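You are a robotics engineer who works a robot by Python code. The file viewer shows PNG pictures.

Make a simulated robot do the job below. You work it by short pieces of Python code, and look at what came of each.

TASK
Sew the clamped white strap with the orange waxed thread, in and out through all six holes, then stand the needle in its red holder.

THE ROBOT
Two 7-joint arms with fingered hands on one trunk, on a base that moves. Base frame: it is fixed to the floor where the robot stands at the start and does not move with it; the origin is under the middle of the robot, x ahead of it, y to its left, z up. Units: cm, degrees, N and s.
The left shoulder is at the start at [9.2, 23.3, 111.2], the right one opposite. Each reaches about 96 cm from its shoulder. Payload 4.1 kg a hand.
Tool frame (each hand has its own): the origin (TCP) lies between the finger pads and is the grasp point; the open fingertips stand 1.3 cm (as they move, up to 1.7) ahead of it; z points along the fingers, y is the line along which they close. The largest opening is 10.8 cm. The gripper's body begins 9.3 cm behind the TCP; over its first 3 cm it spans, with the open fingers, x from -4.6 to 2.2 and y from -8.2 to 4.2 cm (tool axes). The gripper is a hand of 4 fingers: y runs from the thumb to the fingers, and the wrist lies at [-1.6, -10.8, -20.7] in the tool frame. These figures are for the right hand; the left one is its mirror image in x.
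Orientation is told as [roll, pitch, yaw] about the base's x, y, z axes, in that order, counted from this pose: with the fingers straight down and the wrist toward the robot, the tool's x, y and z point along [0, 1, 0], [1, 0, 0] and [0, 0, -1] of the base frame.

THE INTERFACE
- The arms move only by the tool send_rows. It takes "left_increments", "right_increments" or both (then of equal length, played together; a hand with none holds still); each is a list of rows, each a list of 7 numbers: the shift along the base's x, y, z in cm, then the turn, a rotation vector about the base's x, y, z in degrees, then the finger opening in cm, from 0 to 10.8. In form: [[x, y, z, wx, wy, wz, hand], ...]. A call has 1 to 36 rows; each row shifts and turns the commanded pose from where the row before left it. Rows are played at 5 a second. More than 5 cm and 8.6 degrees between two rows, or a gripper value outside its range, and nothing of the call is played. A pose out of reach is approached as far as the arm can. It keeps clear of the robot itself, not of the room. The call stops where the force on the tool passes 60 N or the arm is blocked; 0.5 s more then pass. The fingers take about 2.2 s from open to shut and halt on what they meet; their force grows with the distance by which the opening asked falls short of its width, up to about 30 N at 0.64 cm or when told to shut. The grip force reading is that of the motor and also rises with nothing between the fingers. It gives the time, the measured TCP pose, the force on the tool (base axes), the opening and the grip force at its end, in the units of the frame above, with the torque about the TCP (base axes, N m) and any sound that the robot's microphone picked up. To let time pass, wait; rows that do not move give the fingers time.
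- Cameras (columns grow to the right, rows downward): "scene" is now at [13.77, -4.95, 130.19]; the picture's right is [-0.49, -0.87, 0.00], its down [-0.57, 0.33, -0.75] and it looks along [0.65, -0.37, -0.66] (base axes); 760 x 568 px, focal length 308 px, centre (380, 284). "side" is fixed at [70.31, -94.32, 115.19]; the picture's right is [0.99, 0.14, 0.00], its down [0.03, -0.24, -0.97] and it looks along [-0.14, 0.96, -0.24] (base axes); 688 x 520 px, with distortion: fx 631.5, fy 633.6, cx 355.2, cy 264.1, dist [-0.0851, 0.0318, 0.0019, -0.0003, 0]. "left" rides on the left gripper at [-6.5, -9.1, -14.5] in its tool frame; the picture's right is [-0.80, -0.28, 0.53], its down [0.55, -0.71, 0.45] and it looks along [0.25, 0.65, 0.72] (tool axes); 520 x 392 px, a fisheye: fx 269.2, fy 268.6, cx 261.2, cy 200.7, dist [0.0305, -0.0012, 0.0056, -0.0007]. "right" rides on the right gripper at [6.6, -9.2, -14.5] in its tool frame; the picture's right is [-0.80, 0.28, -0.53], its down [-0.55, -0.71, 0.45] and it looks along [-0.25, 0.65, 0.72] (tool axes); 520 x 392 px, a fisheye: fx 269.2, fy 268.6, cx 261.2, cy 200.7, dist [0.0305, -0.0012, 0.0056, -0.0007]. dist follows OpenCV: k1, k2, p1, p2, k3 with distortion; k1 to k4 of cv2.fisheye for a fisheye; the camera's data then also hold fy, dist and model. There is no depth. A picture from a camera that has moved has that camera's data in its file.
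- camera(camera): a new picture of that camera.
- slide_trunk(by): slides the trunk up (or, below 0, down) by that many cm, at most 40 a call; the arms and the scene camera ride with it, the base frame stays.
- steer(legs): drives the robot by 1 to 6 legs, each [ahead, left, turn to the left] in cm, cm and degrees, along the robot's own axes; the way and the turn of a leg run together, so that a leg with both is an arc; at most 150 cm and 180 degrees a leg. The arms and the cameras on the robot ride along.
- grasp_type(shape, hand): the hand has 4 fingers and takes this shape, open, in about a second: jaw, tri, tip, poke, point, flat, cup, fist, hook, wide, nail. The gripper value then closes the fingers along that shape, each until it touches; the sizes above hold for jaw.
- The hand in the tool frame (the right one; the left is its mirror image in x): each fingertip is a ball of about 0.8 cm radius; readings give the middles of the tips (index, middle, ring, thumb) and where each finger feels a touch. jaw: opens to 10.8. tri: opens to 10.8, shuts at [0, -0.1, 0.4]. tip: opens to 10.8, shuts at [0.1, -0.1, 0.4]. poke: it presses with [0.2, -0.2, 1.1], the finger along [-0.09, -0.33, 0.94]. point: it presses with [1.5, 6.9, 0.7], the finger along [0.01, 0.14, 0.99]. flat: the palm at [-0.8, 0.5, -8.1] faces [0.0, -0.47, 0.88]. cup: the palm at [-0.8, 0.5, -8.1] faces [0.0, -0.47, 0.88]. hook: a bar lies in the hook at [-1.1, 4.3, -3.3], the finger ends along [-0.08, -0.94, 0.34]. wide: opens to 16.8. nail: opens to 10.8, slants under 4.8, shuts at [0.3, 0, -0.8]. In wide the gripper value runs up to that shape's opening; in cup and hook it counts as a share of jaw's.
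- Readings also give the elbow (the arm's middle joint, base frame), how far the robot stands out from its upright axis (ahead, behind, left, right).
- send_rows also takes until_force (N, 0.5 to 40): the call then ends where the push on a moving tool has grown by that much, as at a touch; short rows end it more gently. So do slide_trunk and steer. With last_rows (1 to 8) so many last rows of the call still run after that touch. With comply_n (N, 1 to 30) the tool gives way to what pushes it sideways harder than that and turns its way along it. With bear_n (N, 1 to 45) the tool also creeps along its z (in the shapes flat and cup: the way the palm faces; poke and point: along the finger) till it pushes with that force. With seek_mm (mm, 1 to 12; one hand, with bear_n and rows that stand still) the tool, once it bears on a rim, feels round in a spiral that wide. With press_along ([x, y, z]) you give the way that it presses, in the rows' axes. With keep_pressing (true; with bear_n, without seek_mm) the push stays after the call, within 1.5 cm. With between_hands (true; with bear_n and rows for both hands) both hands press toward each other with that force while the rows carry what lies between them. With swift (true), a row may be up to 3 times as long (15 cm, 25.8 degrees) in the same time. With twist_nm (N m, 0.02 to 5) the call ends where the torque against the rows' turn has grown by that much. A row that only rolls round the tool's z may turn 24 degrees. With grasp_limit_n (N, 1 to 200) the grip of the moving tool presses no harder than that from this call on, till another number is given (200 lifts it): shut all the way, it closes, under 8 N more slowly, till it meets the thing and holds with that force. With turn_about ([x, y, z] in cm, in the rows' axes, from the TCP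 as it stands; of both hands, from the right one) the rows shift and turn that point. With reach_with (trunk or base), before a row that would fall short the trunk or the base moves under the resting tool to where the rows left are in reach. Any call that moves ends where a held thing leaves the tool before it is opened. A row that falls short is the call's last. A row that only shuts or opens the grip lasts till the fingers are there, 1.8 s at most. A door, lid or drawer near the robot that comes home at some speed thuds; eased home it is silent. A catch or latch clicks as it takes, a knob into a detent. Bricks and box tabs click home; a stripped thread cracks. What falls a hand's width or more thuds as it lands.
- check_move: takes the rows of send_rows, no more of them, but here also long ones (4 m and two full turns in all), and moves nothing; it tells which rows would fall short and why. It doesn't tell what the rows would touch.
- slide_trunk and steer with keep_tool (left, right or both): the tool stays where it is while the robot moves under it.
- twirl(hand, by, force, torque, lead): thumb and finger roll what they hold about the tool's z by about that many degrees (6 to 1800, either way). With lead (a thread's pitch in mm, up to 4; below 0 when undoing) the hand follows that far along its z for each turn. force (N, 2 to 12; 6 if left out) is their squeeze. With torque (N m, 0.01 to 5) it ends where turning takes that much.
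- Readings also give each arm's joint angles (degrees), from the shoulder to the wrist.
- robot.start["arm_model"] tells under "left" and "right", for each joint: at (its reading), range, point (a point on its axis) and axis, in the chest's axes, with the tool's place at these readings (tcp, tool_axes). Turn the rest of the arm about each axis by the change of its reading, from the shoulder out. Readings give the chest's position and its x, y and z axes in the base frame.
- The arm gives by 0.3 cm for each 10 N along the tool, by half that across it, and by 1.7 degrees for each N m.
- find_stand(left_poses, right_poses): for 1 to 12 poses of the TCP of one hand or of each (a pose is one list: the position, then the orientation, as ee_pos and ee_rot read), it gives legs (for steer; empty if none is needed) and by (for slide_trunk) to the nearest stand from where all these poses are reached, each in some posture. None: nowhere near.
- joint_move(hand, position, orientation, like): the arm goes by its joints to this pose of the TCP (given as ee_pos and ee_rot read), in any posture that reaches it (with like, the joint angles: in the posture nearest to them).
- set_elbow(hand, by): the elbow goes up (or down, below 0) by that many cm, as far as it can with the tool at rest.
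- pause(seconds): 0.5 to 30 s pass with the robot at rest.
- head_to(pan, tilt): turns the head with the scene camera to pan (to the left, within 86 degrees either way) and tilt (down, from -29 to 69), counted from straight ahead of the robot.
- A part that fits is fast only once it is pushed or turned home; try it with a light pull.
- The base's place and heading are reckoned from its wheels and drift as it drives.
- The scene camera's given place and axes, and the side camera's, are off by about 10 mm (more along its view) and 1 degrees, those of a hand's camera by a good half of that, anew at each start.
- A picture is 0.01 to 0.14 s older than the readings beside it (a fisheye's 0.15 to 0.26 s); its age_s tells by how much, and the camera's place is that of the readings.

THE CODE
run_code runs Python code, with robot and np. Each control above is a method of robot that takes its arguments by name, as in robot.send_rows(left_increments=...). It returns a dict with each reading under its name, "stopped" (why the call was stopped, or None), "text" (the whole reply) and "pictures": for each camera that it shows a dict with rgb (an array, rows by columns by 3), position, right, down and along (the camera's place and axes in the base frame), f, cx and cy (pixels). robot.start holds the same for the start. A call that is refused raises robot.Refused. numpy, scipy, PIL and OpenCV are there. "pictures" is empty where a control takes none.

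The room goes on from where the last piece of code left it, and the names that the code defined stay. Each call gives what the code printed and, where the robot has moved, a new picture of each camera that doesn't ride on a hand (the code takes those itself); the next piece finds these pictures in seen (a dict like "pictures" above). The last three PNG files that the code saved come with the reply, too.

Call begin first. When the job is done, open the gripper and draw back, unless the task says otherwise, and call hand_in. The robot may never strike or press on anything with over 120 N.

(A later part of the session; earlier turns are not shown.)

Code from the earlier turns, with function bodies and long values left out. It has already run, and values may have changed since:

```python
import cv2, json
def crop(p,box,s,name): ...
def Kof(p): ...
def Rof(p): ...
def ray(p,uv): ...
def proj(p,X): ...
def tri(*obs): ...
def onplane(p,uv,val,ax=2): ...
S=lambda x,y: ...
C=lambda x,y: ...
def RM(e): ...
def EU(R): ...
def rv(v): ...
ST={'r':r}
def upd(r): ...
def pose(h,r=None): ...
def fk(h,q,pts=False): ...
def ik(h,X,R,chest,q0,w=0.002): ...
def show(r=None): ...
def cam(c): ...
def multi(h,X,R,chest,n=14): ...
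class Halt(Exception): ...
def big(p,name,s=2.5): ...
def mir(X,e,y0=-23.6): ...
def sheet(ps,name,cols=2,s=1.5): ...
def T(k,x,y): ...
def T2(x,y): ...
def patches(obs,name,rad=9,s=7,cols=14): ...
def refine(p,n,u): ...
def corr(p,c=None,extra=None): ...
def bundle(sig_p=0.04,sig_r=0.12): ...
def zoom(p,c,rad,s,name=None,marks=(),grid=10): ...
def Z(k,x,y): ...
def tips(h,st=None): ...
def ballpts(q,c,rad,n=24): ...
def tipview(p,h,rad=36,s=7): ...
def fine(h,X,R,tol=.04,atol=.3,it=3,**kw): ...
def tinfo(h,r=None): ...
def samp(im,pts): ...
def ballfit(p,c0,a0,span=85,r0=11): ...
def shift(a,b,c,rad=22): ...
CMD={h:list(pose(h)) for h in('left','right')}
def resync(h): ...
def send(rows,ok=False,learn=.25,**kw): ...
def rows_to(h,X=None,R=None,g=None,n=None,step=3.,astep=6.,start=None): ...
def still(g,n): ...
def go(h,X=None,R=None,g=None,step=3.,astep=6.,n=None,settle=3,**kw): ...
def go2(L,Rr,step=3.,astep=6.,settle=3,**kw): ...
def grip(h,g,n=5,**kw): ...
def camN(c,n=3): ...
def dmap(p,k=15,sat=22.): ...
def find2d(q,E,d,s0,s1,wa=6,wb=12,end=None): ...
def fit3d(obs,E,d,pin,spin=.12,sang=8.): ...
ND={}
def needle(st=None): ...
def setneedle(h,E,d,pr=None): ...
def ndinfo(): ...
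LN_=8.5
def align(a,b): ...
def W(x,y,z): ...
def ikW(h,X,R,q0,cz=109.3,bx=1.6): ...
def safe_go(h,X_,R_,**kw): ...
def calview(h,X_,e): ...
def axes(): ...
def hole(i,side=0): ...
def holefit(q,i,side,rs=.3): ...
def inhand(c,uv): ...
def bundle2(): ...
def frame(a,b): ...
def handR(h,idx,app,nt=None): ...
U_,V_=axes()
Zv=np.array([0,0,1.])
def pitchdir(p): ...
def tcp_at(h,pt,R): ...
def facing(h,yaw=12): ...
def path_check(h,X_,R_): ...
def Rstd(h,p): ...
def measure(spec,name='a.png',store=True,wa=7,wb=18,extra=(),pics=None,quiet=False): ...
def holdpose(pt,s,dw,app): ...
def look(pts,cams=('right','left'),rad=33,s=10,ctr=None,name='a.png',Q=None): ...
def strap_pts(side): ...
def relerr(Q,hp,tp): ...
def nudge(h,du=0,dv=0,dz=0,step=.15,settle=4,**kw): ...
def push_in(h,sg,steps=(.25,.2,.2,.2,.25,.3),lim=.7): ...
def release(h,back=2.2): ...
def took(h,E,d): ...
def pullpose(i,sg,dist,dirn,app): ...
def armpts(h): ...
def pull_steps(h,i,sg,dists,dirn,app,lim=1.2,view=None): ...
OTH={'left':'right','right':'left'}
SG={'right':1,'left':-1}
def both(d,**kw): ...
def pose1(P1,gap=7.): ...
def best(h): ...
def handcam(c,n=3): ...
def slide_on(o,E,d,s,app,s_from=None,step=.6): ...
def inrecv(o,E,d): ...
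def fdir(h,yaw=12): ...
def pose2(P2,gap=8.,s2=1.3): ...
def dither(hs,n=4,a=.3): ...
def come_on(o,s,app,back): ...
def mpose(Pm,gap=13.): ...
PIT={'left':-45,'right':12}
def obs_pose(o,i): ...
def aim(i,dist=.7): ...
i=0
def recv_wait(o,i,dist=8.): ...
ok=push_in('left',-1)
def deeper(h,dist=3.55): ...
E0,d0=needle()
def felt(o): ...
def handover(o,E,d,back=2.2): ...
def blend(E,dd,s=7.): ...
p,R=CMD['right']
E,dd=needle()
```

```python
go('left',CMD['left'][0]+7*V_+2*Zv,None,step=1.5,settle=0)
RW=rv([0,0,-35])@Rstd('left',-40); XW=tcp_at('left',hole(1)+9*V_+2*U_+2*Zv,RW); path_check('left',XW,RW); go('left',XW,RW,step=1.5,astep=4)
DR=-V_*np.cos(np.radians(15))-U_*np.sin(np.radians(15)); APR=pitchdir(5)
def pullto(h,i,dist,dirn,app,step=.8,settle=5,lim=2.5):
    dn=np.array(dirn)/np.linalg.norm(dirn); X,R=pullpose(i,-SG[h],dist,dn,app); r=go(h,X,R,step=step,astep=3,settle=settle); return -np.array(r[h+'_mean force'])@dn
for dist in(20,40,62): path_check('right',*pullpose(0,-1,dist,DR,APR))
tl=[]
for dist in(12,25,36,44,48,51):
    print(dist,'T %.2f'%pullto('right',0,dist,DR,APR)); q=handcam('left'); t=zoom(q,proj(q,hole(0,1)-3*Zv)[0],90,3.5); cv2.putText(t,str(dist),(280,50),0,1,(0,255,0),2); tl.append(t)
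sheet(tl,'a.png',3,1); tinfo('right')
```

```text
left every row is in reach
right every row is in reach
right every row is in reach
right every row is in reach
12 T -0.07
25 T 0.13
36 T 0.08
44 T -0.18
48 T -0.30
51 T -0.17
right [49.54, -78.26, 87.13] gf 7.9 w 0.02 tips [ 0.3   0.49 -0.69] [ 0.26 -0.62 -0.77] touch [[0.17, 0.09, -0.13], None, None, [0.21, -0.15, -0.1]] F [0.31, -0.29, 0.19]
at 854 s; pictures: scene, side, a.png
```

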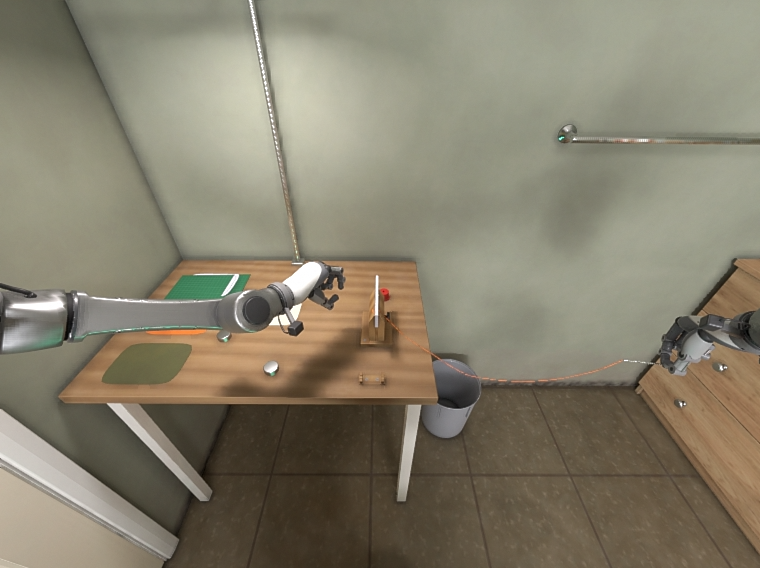

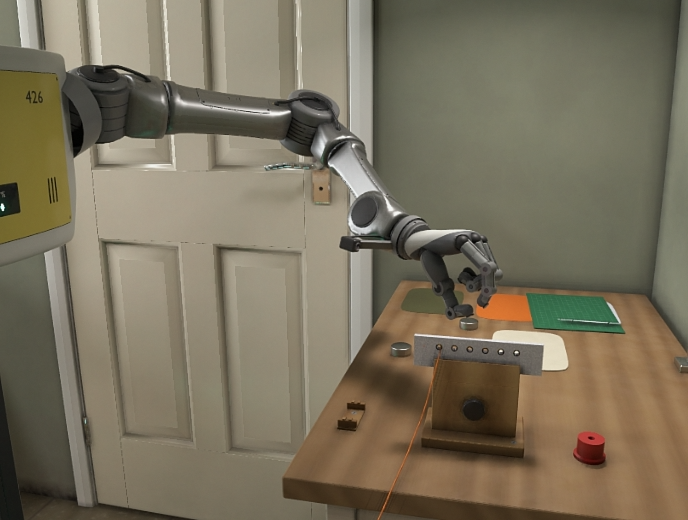

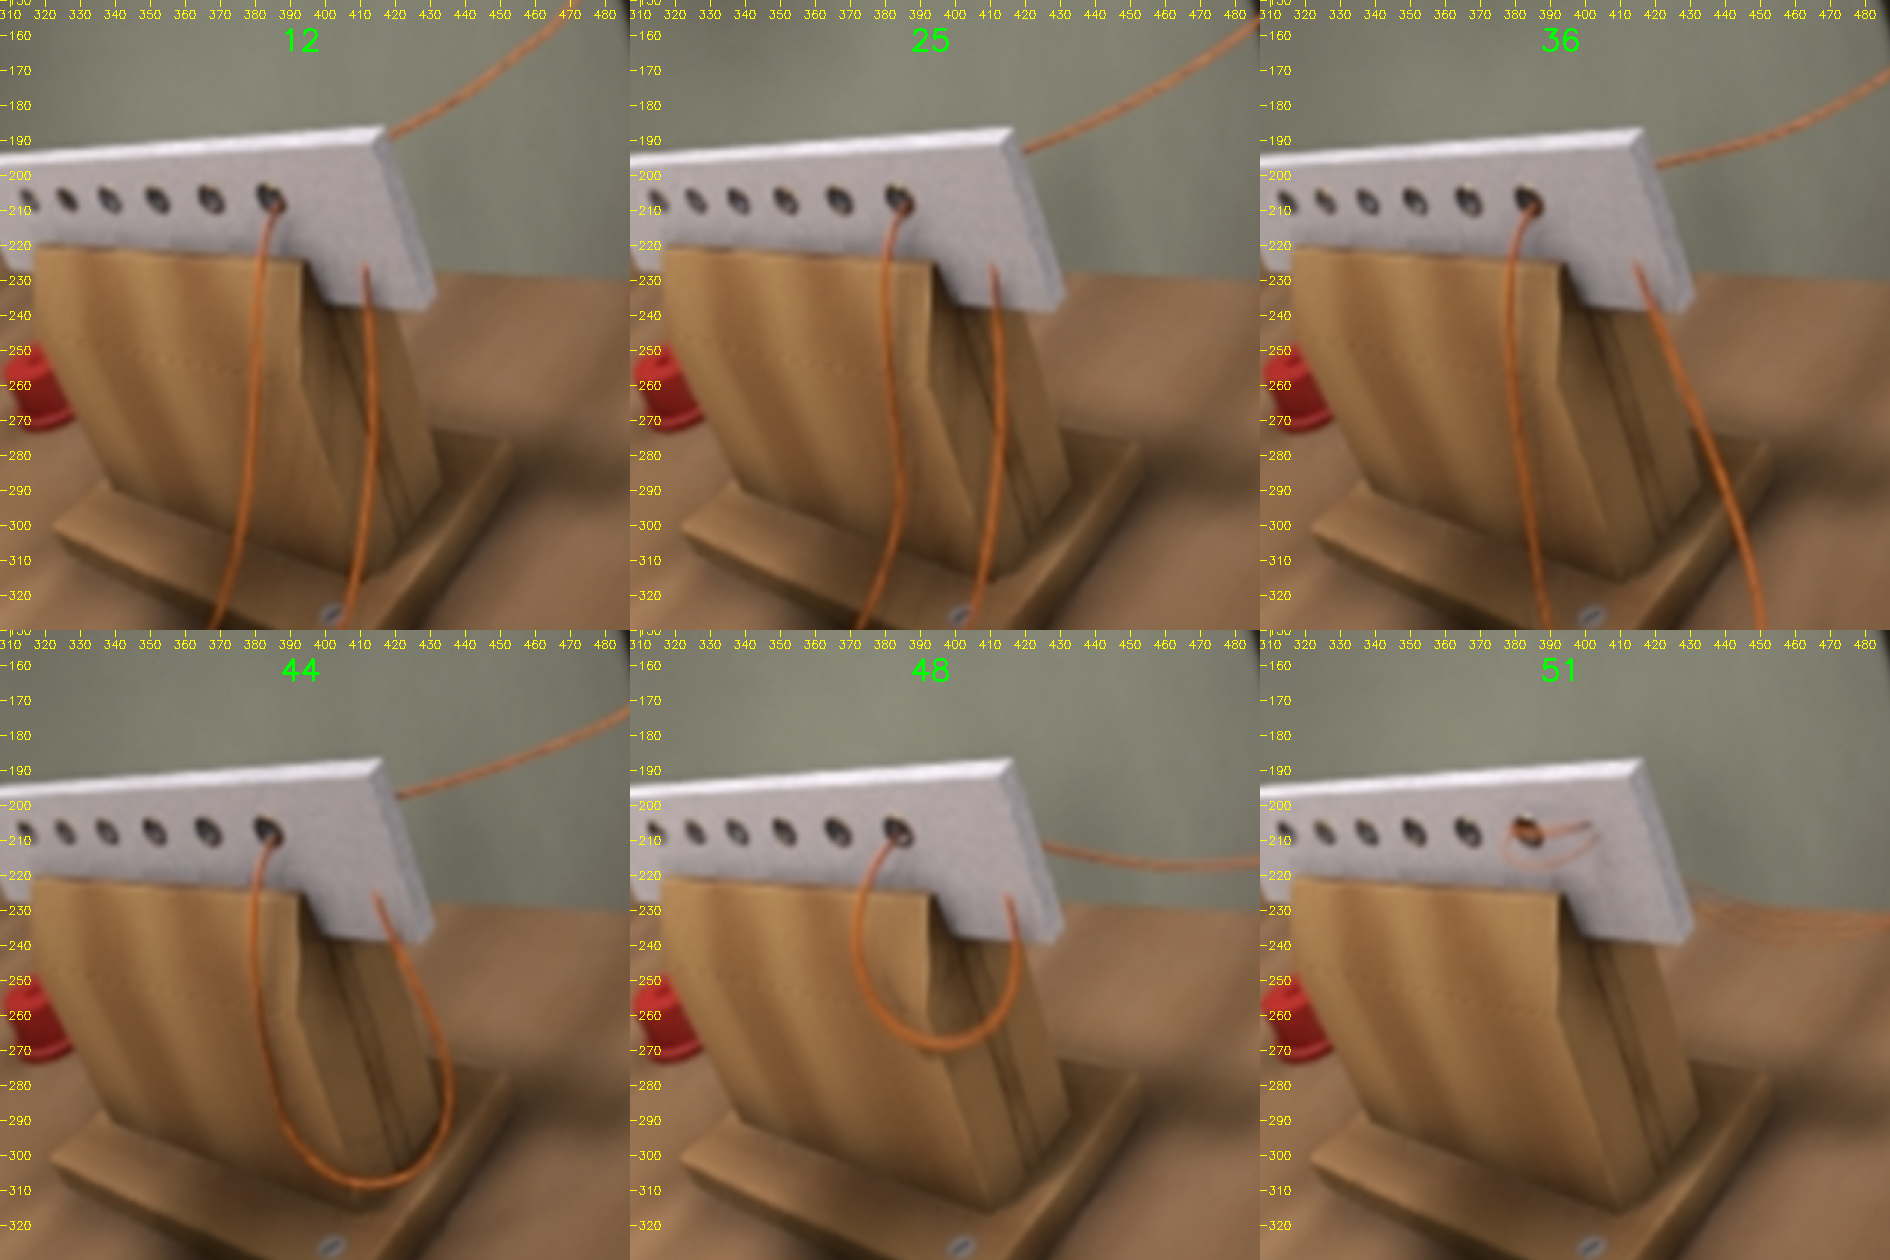

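```python
upd(robot.pause(seconds=3))
q=handcam('left'); s_=handcam('side',5)
sheet([zoom(q,proj(q,hole(0,1))[0],45,10),zoom(s_,proj(s_,hole(0,-1))[0],36,12.5)],'a.png',2,1)
```

```text
at 860 s; pictures: scene, side, a.png
```

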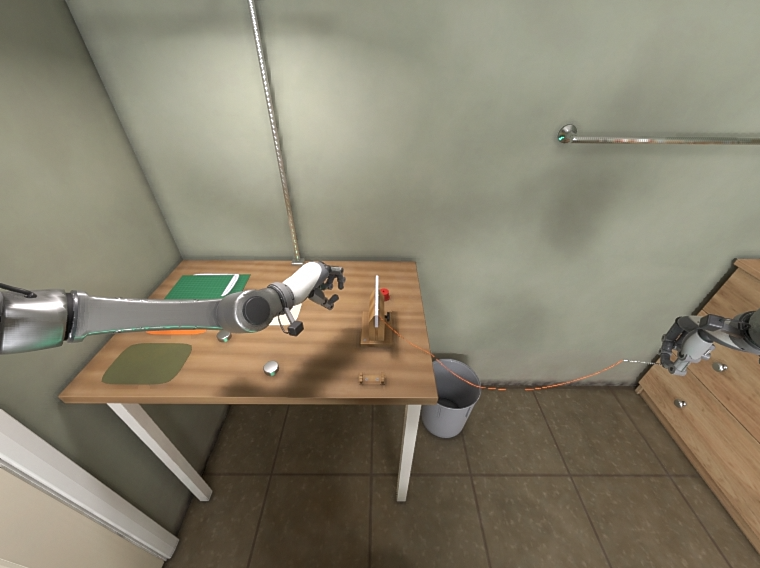

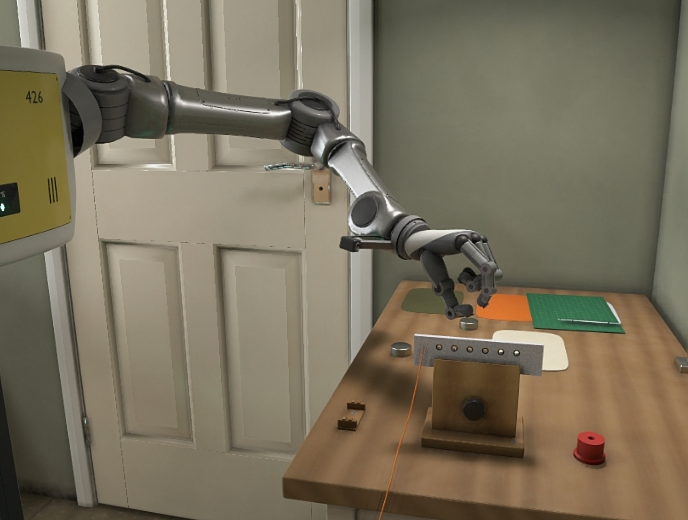

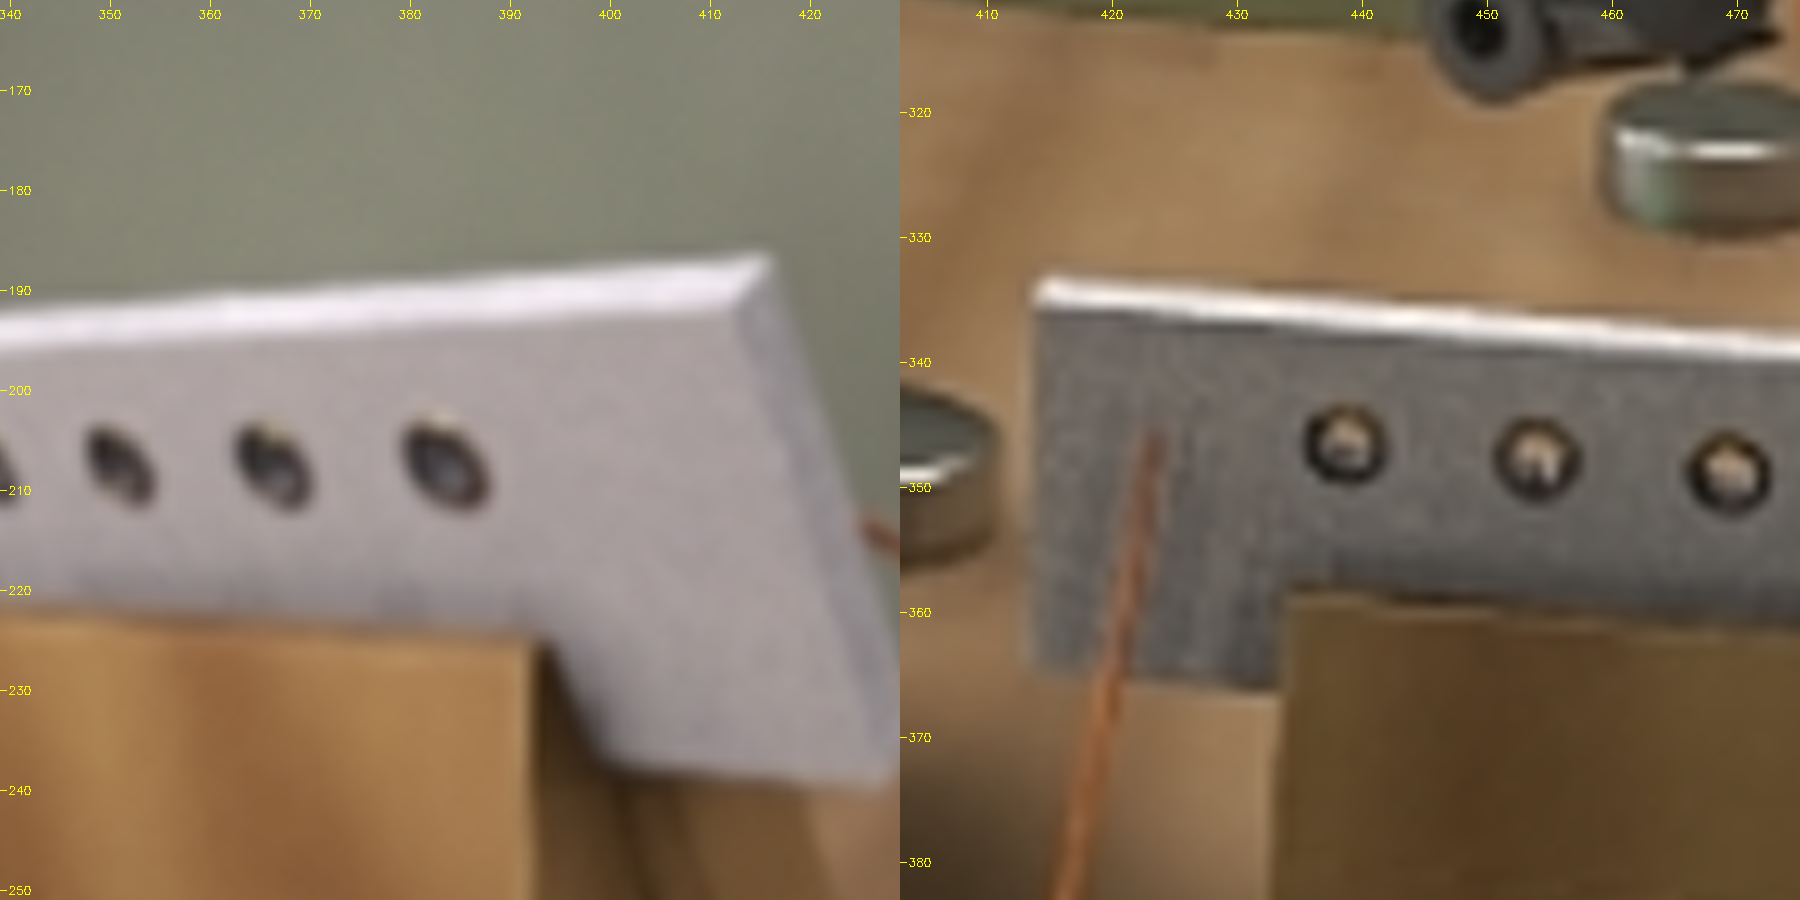

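```python
P1={'right':np.array([68,-39,101.]),'left':np.array([70,-12,101.])}
d=pose1(P1['right'])
for h in d: print(h,d[h][0],EU(d[h][1]))
go('left',CMD['left'][0]+[-2,0,11],None,step=2,settle=0)
path_check('right',*d['right']); go('right',*d['right'],step=1.5,astep=4,settle=0)
path_check('left',*d['left']); go('left',*d['left'],step=1.5,astep=4,settle=5); show(); tinfo('right')
E0,d0=needle(); E,dd=measure([('right',5.8,0,'eye'),('left',5.8,0,'eye')],store=False); print('pred',E0,d0,'meas',E,dd)
```

```text
right [ 67.978 -39.274 100.845] [  4.293  12.506 -10.776]
left [ 69.166 -28.964 100.81 ] [-13.594 -54.041   4.932]
right every row is in reach
left every row is in reach
t 872.9 stopped None
  left [69.3, -29.1, 100.87] [-13.0, -54.1, 4.2] F [0.4, 0.3, 0.0] w 1.2 gf 0.0 nail q [87.9, 30.7, -104.7, 111.0, -8.2, -97.7, 128.1] elb [50.41, 7.15, 115.36]
  right [67.9, -39.31, 100.8] [4.4, 12.2, -10.7] F [0.2, -0.7, -0.9] w 0.02 gf 7.4 nail q [78.4, 54.4, -61.9, 107.9, 70.4, -86.8, 77.1] elb [38.74, -66.75, 116.86]
right [67.9, -39.31, 100.8] gf 7.4 w 0.02 tips [ 0.3   0.49 -0.69] [ 0.23 -0.63 -0.79] touch [[0.14, 0.1, -0.07], None, None, [0.2, -0.06, -0.08]] F [0.04, -0.05, 0.18]
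right score 0.53 [252.545 240.202] [167.722 208.689] [167.414 208.575]
left score 0.60 [376.077 195.897] [301.539 244.536] [301.875 244.317]
res [ 0.826 -0.055 -0.033 -0.008 -0.02  -0.003  0.028 -0.014 -0.242 -0.324  0.038  0.248]
pred [ 68.583 -32.024 101.   ] [-0.083 -0.997  0.   ] meas [ 68.417 -32.126  99.928] [-0.061 -0.988  0.139]
at 873 s; pictures: scene, side, a.png
```

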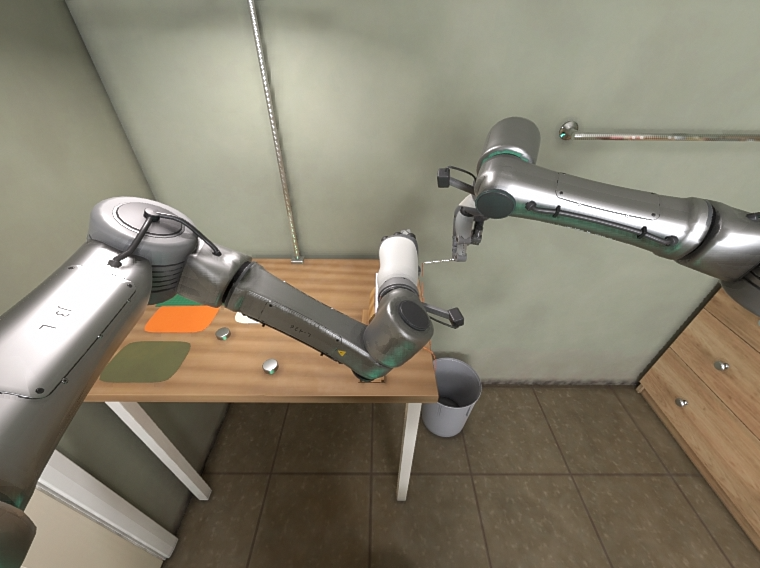

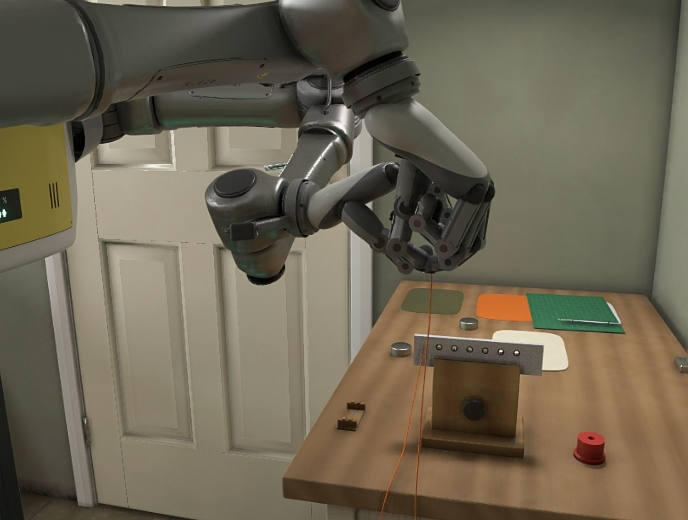

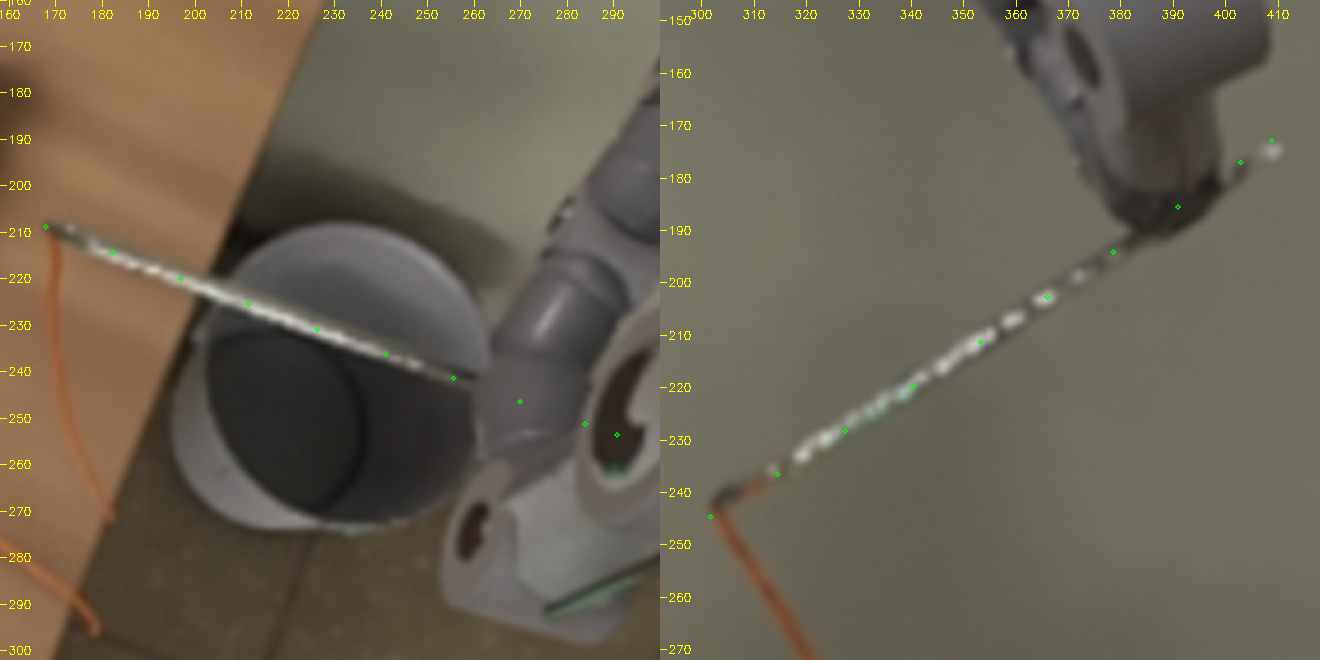

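```python
dd=dd-np.array([0,0,.012]); dd/=np.linalg.norm(dd); E=E+[0,0,.07]
setneedle('right',E,dd,best('right')); ndinfo()
slide_on('left',E,dd,4.15,pitchdir(-55),s_from=-1.5); E,dd=needle(); inrecv('left',E,dd)
Q=look([E+dd*s for s in np.r_[0:8.01:1]],rad=70,s=6,ctr=E+dd*4.15); tinfo('right')
```

```text
needle in right s=7.01 pinch [ 0.206 -0.034 -0.023] dir [-0.97   0.095 -0.226] slopes y -5.6 z 13.1
needle in left frame: s=4.15 [-0.28  -0.057 -0.323] want [-0.28 -0.06 -0.35] dir [-0.99  -0.1    0.096]
right [67.73, -39.37, 100.86] gf 4.4 w 0.02 tips [ 0.43  0.57 -0.66] [ 0.27 -0.54 -0.79] touch [[0.17, 0.06, -0.12], None, None, [0.23, -0.06, -0.23]] F [0.02, -0.16, 0.03]
at 879 s; pictures: scene, side, a.png
```

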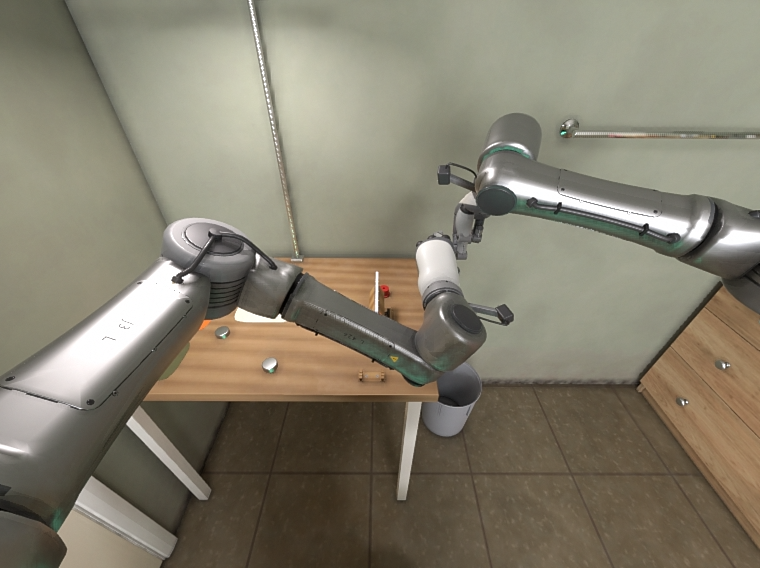

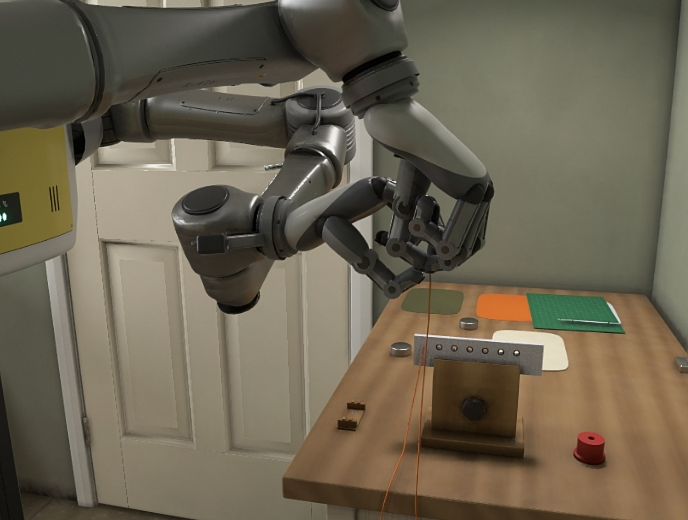

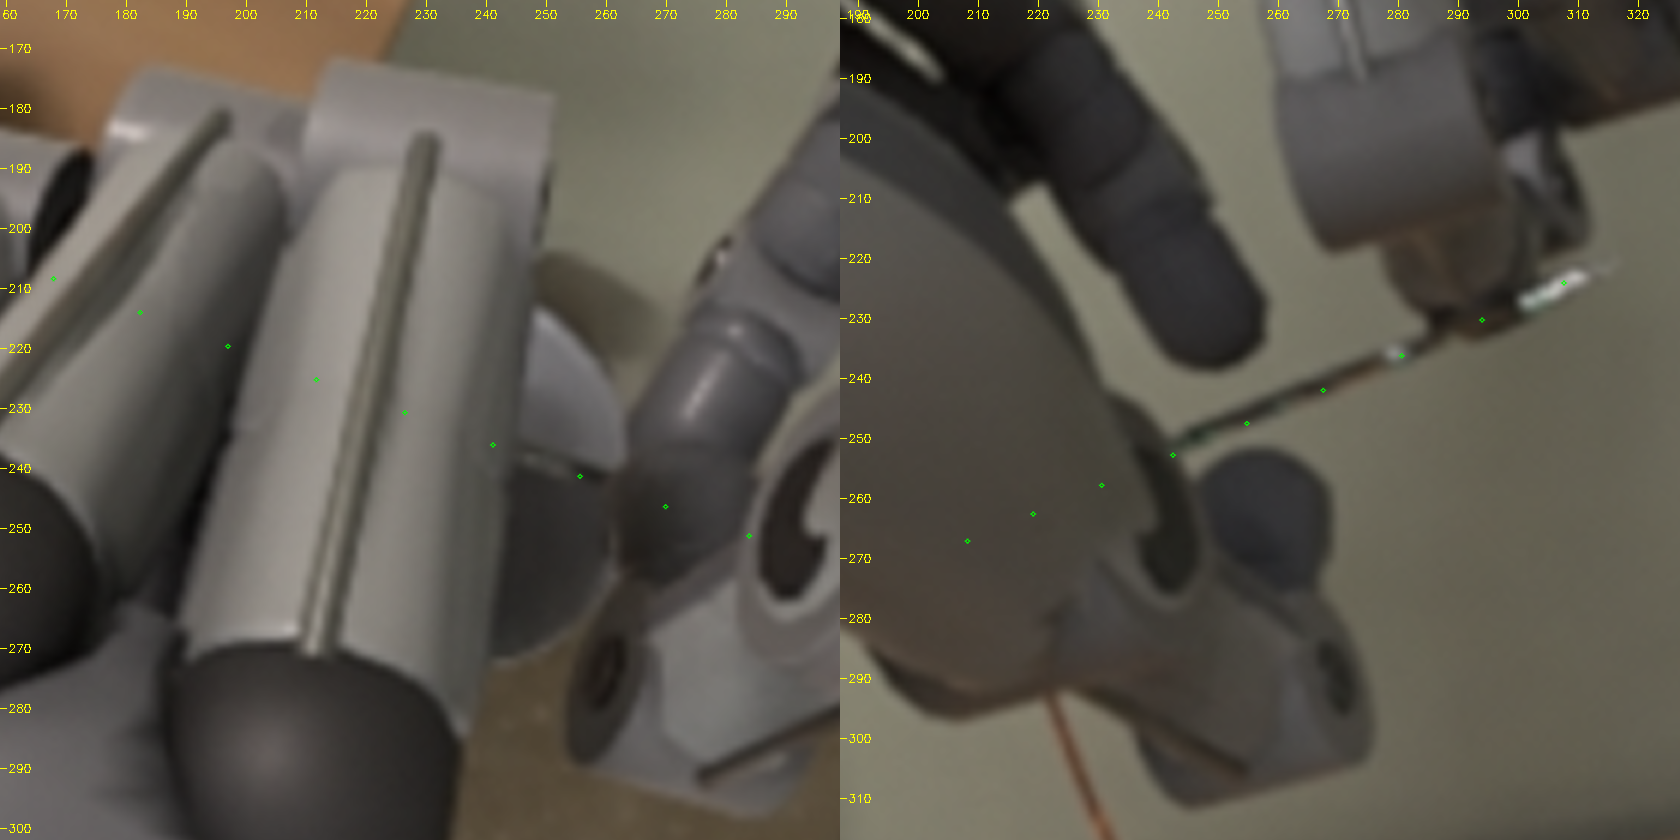

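```python
handover('left',E,dd)
go('right',CMD['right'][0]-7*V_,None,step=1.5,settle=5); tinfo('left')
E,dd=measure([('left',5.4,8.5,'tip'),('right',5.4,8.5,'tip'),('right',2.8,0,'eye')],store=False); inrecv('left',E,dd)
```

```text
left [68.38, -36.03, 100.36] gf 5.4 w 0.02 tips [-0.3   0.49 -0.84] [-0.26 -0.63 -0.86] touch [[-0.19, -0.01, -0.37], None, None, [0.03, -0.2, -0.17]] F [-0.74, 0.49, 0.26]
needle in left s=4.13 pinch [-0.256 -0.054 -0.096] dir [-0.99  -0.1    0.097] slopes y 5.7 z -5.6
left [68.54, -36.01, 100.22] gf 5.5 w 0.02 tips [-0.3   0.49 -0.84] [-0.26 -0.63 -0.86] touch [[-0.24, -0.05, -0.34], None, None, [-0.26, -0.08, -0.2]] F [0.6, 0.0, 0.1]
left [68.54, -36.01, 100.22] gf 5.1 w 0.02 tips [-0.3   0.49 -0.84] [-0.26 -0.63 -0.86] touch [[-0.3, 0.02, -0.26], None, None, [-0.16, -0.04, -0.18]] F [0.02, 0.22, 0.18]
left score 0.69 [275.657 239.473] [316.804 220.176] [317.115 220.03 ]
right score 0.51 [143.748 204.309] [184.938 220.81 ] [181.904 219.595]
right score 0.07 [112.026 189.847] [ 77.938 183.106] [ 91.672 185.822]
res [ 0.381  0.032  0.275  0.074 -0.116 -0.038  0.732 -0.636 -0.029  1.299 -1.633  2.33   5.597 -4.62   8.3  ]
needle in left frame: s=4.03 [-0.28  -0.078 -0.066] want [-0.28 -0.06 -0.35] dir [-0.993 -0.057  0.102]
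at 889 s; pictures: scene, side, a.png
```

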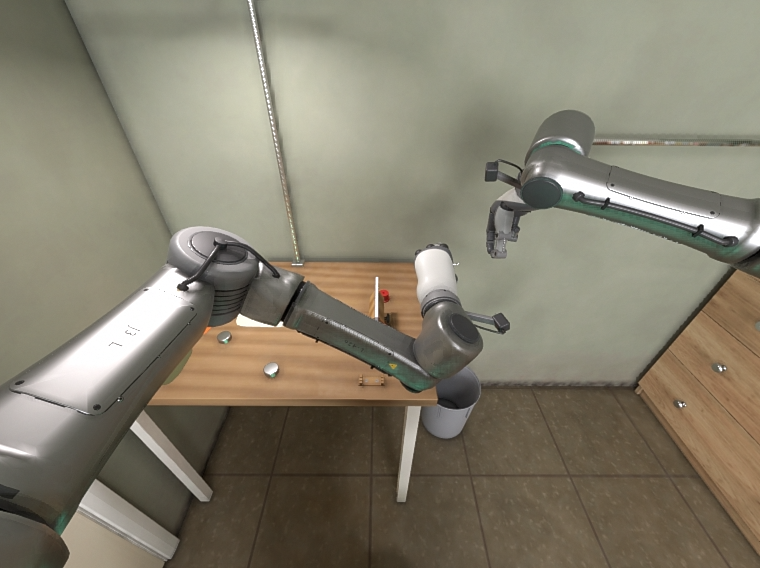

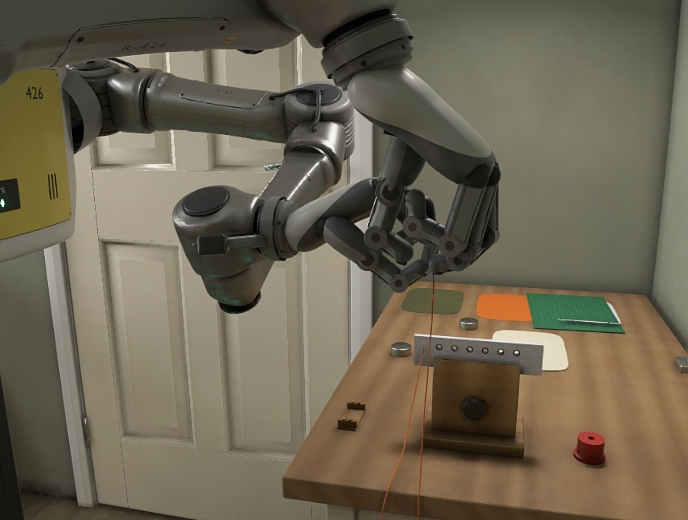

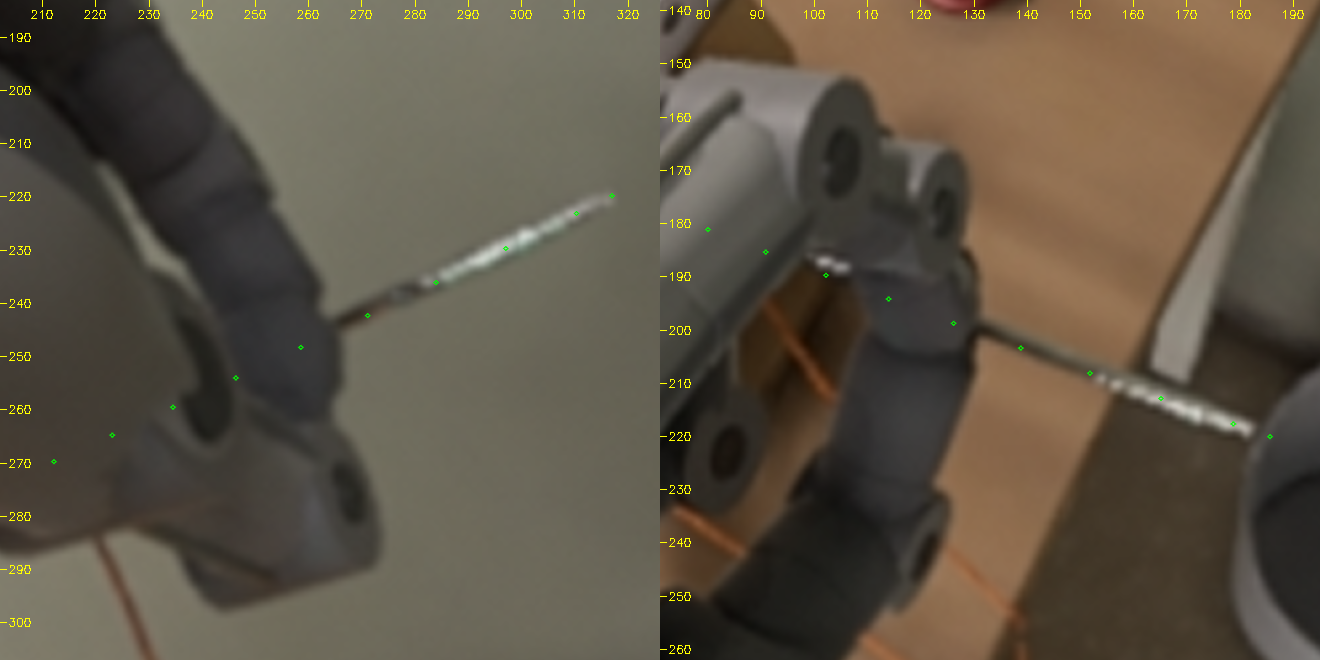

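```python
E,dd=measure([('left',5.4,8.5,'tip'),('right',5.4,8.5,None)],pics=ND['pics'],name=None)
P2={'right':np.array([70,-17,100.]),'left':np.array([67,-30,102.])}   # by the hand that holds the middle
d=pose2(P2['left'])
for h in d: path_check(h,*d[h]); print(h,d[h][0],EU(d[h][1]))
both(d,step=1.5,astep=4,settle=5); show(); tinfo('left')
def view2(name='a.png',rad=(70,60,30)):
    h=ND['h']; E,dd=needle(); Q={c:handcam(c) for c in(h,OTH[h],'scene')}; pts=[E+dd*s for s in np.r_[0:8.01:1,8.5]]
    sheet([zoom(Q[c],proj(Q[c],E+dd*4.2)[0],r_,330/r_,marks=proj(Q[c],pts)) for c,r_ in zip(Q,rad)],name,3,1); return Q
Q=view2()
```

```text
left score 0.69 [276.    239.306] [317.035 220.084] [317.162 220.024]
right score 0.51 [144.069 204.226] [185.299 220.661] None
res [-0.076  0.136  0.903  0.022 -0.063 -0.016 -0.094  0.034 -0.003  0.458 -0.138]
needle in left s=3.99 pinch [-0.258  0.014 -0.039] dir [-0.992 -0.087  0.091] slopes y 5.0 z -5.3
left every row is in reach
left [ 66.948 -30.049 101.541] [-95.26    4.98  -17.233]
right every row is in reach
right [ 67.985 -37.52   98.059] [95.711  5.682  7.792]
t 895.4 stopped None
  left [67.05, -30.01, 101.42] [-95.0, 5.1, -16.9] F [0.0, -0.2, -0.6] w 0.02 gf 5.1 nail q [49.1, 39.3, -61.0, 95.0, 7.7, 7.0, 150.8] elb [41.09, 20.02, 97.55]
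  right [67.88, -37.38, 98.06] [95.5, 5.6, 7.8] F [0.1, -0.3, 0.1] w 1.14 gf 0.0 nail q [31.5, 43.8, -19.9, 95.2, 121.7, -39.5, 35.2] elb [26.31, -68.63, 93.1]
left [67.05, -30.01, 101.42] gf 5.1 w 0.02 tips [-0.3   0.49 -0.84] [-0.26 -0.63 -0.86] touch [[-0.23, -0.08, -0.33], None, None, [-0.17, -0.05, -0.15]] F [0.03, -0.08, 0.18]
at 895 s; pictures: scene, side, a.png
```

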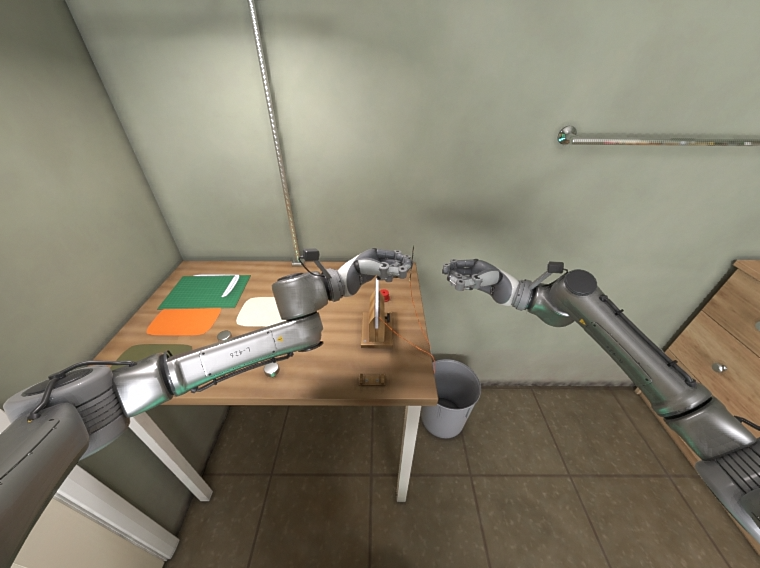

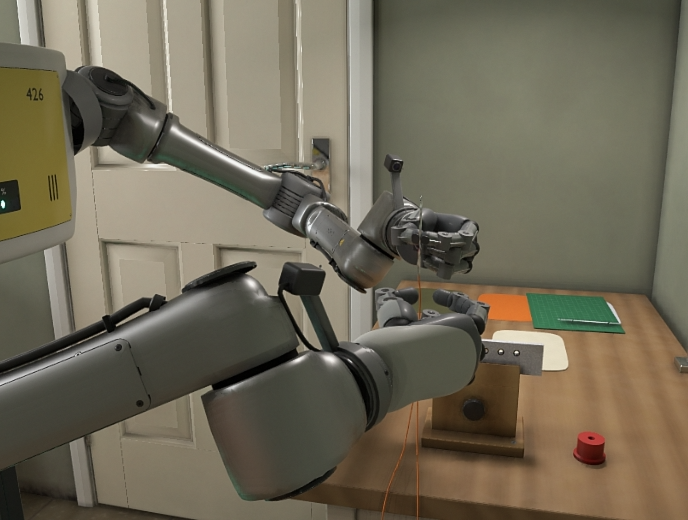

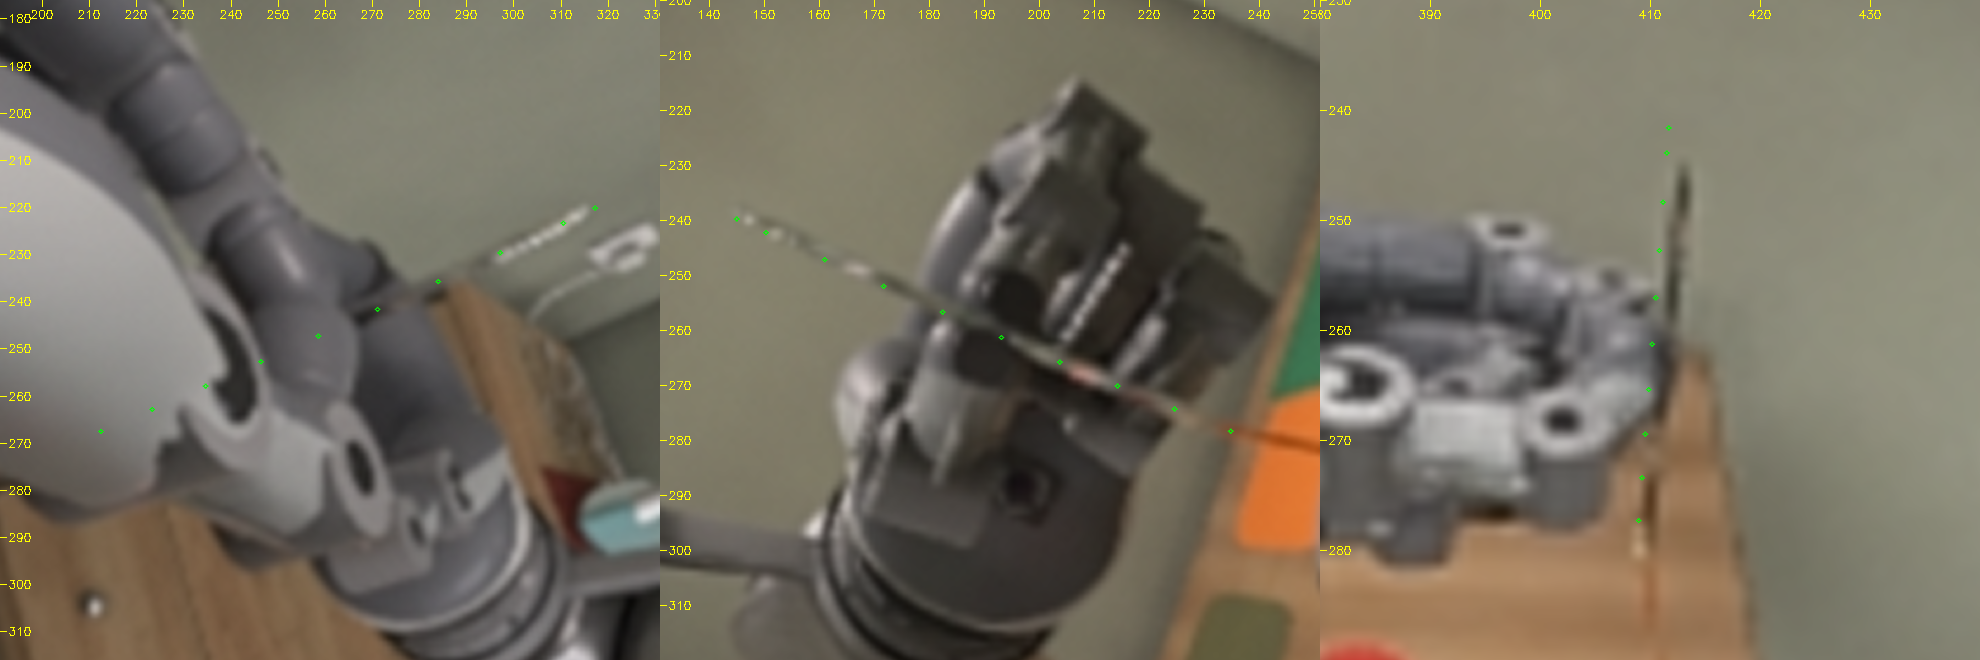

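```python
come_on('right',1.25,fdir('right'),2.5); dither(['left','right'],2)
come_on('right',1.25,fdir('right'),0); E,dd=needle(); inrecv('right',E,dd); tinfo('left')
Q=view2('b.png')
handover('right',E,dd,back=5)
d=mpose([64,-34,100])
for h in d: path_check(h,*d[h])
both(d,step=1.5,astep=4,settle=0)
d=mpose([63,-33.5,94]); both(d,step=1.5,astep=4,settle=5); show(); tinfo('right')
E,dd=measure([('right',2.6,8.5,'tip'),('left',2.6,8.5,'tip')])
```

```text
dither left [-0.008  0.044  0.069]
dither right [-0.055  0.006  0.002]
needle in right frame: s=1.29 [ 0.28  -0.063 -0.354] want [ 0.28 -0.06 -0.35] dir [ 0.99  -0.098  0.097]
left [66.88, -29.99, 101.51] gf 4.8 w 0.02 tips [-0.3   0.49 -0.84] [-0.26 -0.63 -0.86] touch [[-0.27, -0.01, -0.27], None, None, [-0.17, -0.08, -0.16]] F [-0.23, -0.12, -0.03]
right [67.02, -29.57, 98.98] gf 7.9 w 0.0 tips [ 0.3   0.49 -0.8 ] [ 0.22 -0.66 -0.86] touch [[-0.03, 0.08, -0.25], None, None, [0.12, -0.07, -0.29]] F [-0.16, -0.46, -0.08]
needle in right s=1.27 pinch [ 0.258 -0.061 -0.126] dir [ 0.99  -0.098  0.098] slopes y -5.6 z 5.6
right [67.02, -29.52, 98.98] gf 4.8 w 0.0 tips [ 0.4   0.39 -0.79] [ 0.17 -0.53 -0.8 ] touch [[0.07, 0.0, -0.2], None, None, [0.14, -0.09, -0.15]] F [-0.2, 0.3, 0.3]
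right every row is in reach
left every row is in reach
t 918.9 stopped None
  left [64.04, -20.39, 93.64] [-9.2, -27.0, 1.9] F [0.4, 0.7, 0.0] w 1.4 gf 0.0 nail q [89.8, 43.5, -109.2, 127.2, 11.3, -86.5, 132.8] elb [48.61, 14.89, 120.07]
  right [62.95, -33.8, 93.81] [3.7, 18.4, -10.8] F [0.2, -0.2, 1.1] w 0.0 gf 8.4 nail q [82.0, 52.2, -77.4, 114.0, 71.8, -78.8, 89.6] elb [40.03, -64.94, 118.41]
right [62.95, -33.8, 93.81] gf 8.4 w 0.0 tips [ 0.43  0.42 -0.81] [ 0.19 -0.78 -0.91] touch [[0.23, 0.01, -0.2], None, None, [0.06, -0.14, -0.13]] F [0.03, 0.25, -0.04]
right score 0.47 [247.986 237.288] [163.879 203.556] [166.633 204.66 ]
left score 0.61 [413.563 180.247] [340.466 228.017] [338.007 229.624]
res [-1.135  0.069 -0.129  0.032  0.041 -0.003 -0.43   0.152  1.935  0.675 -0.289 -1.961]
needle in right s=1.03 pinch [ 0.194  0.002 -0.015] dir [ 0.965 -0.047  0.258] slopes y -2.8 z 14.9
at 919 s; pictures: scene, side, b.png, a.png
```

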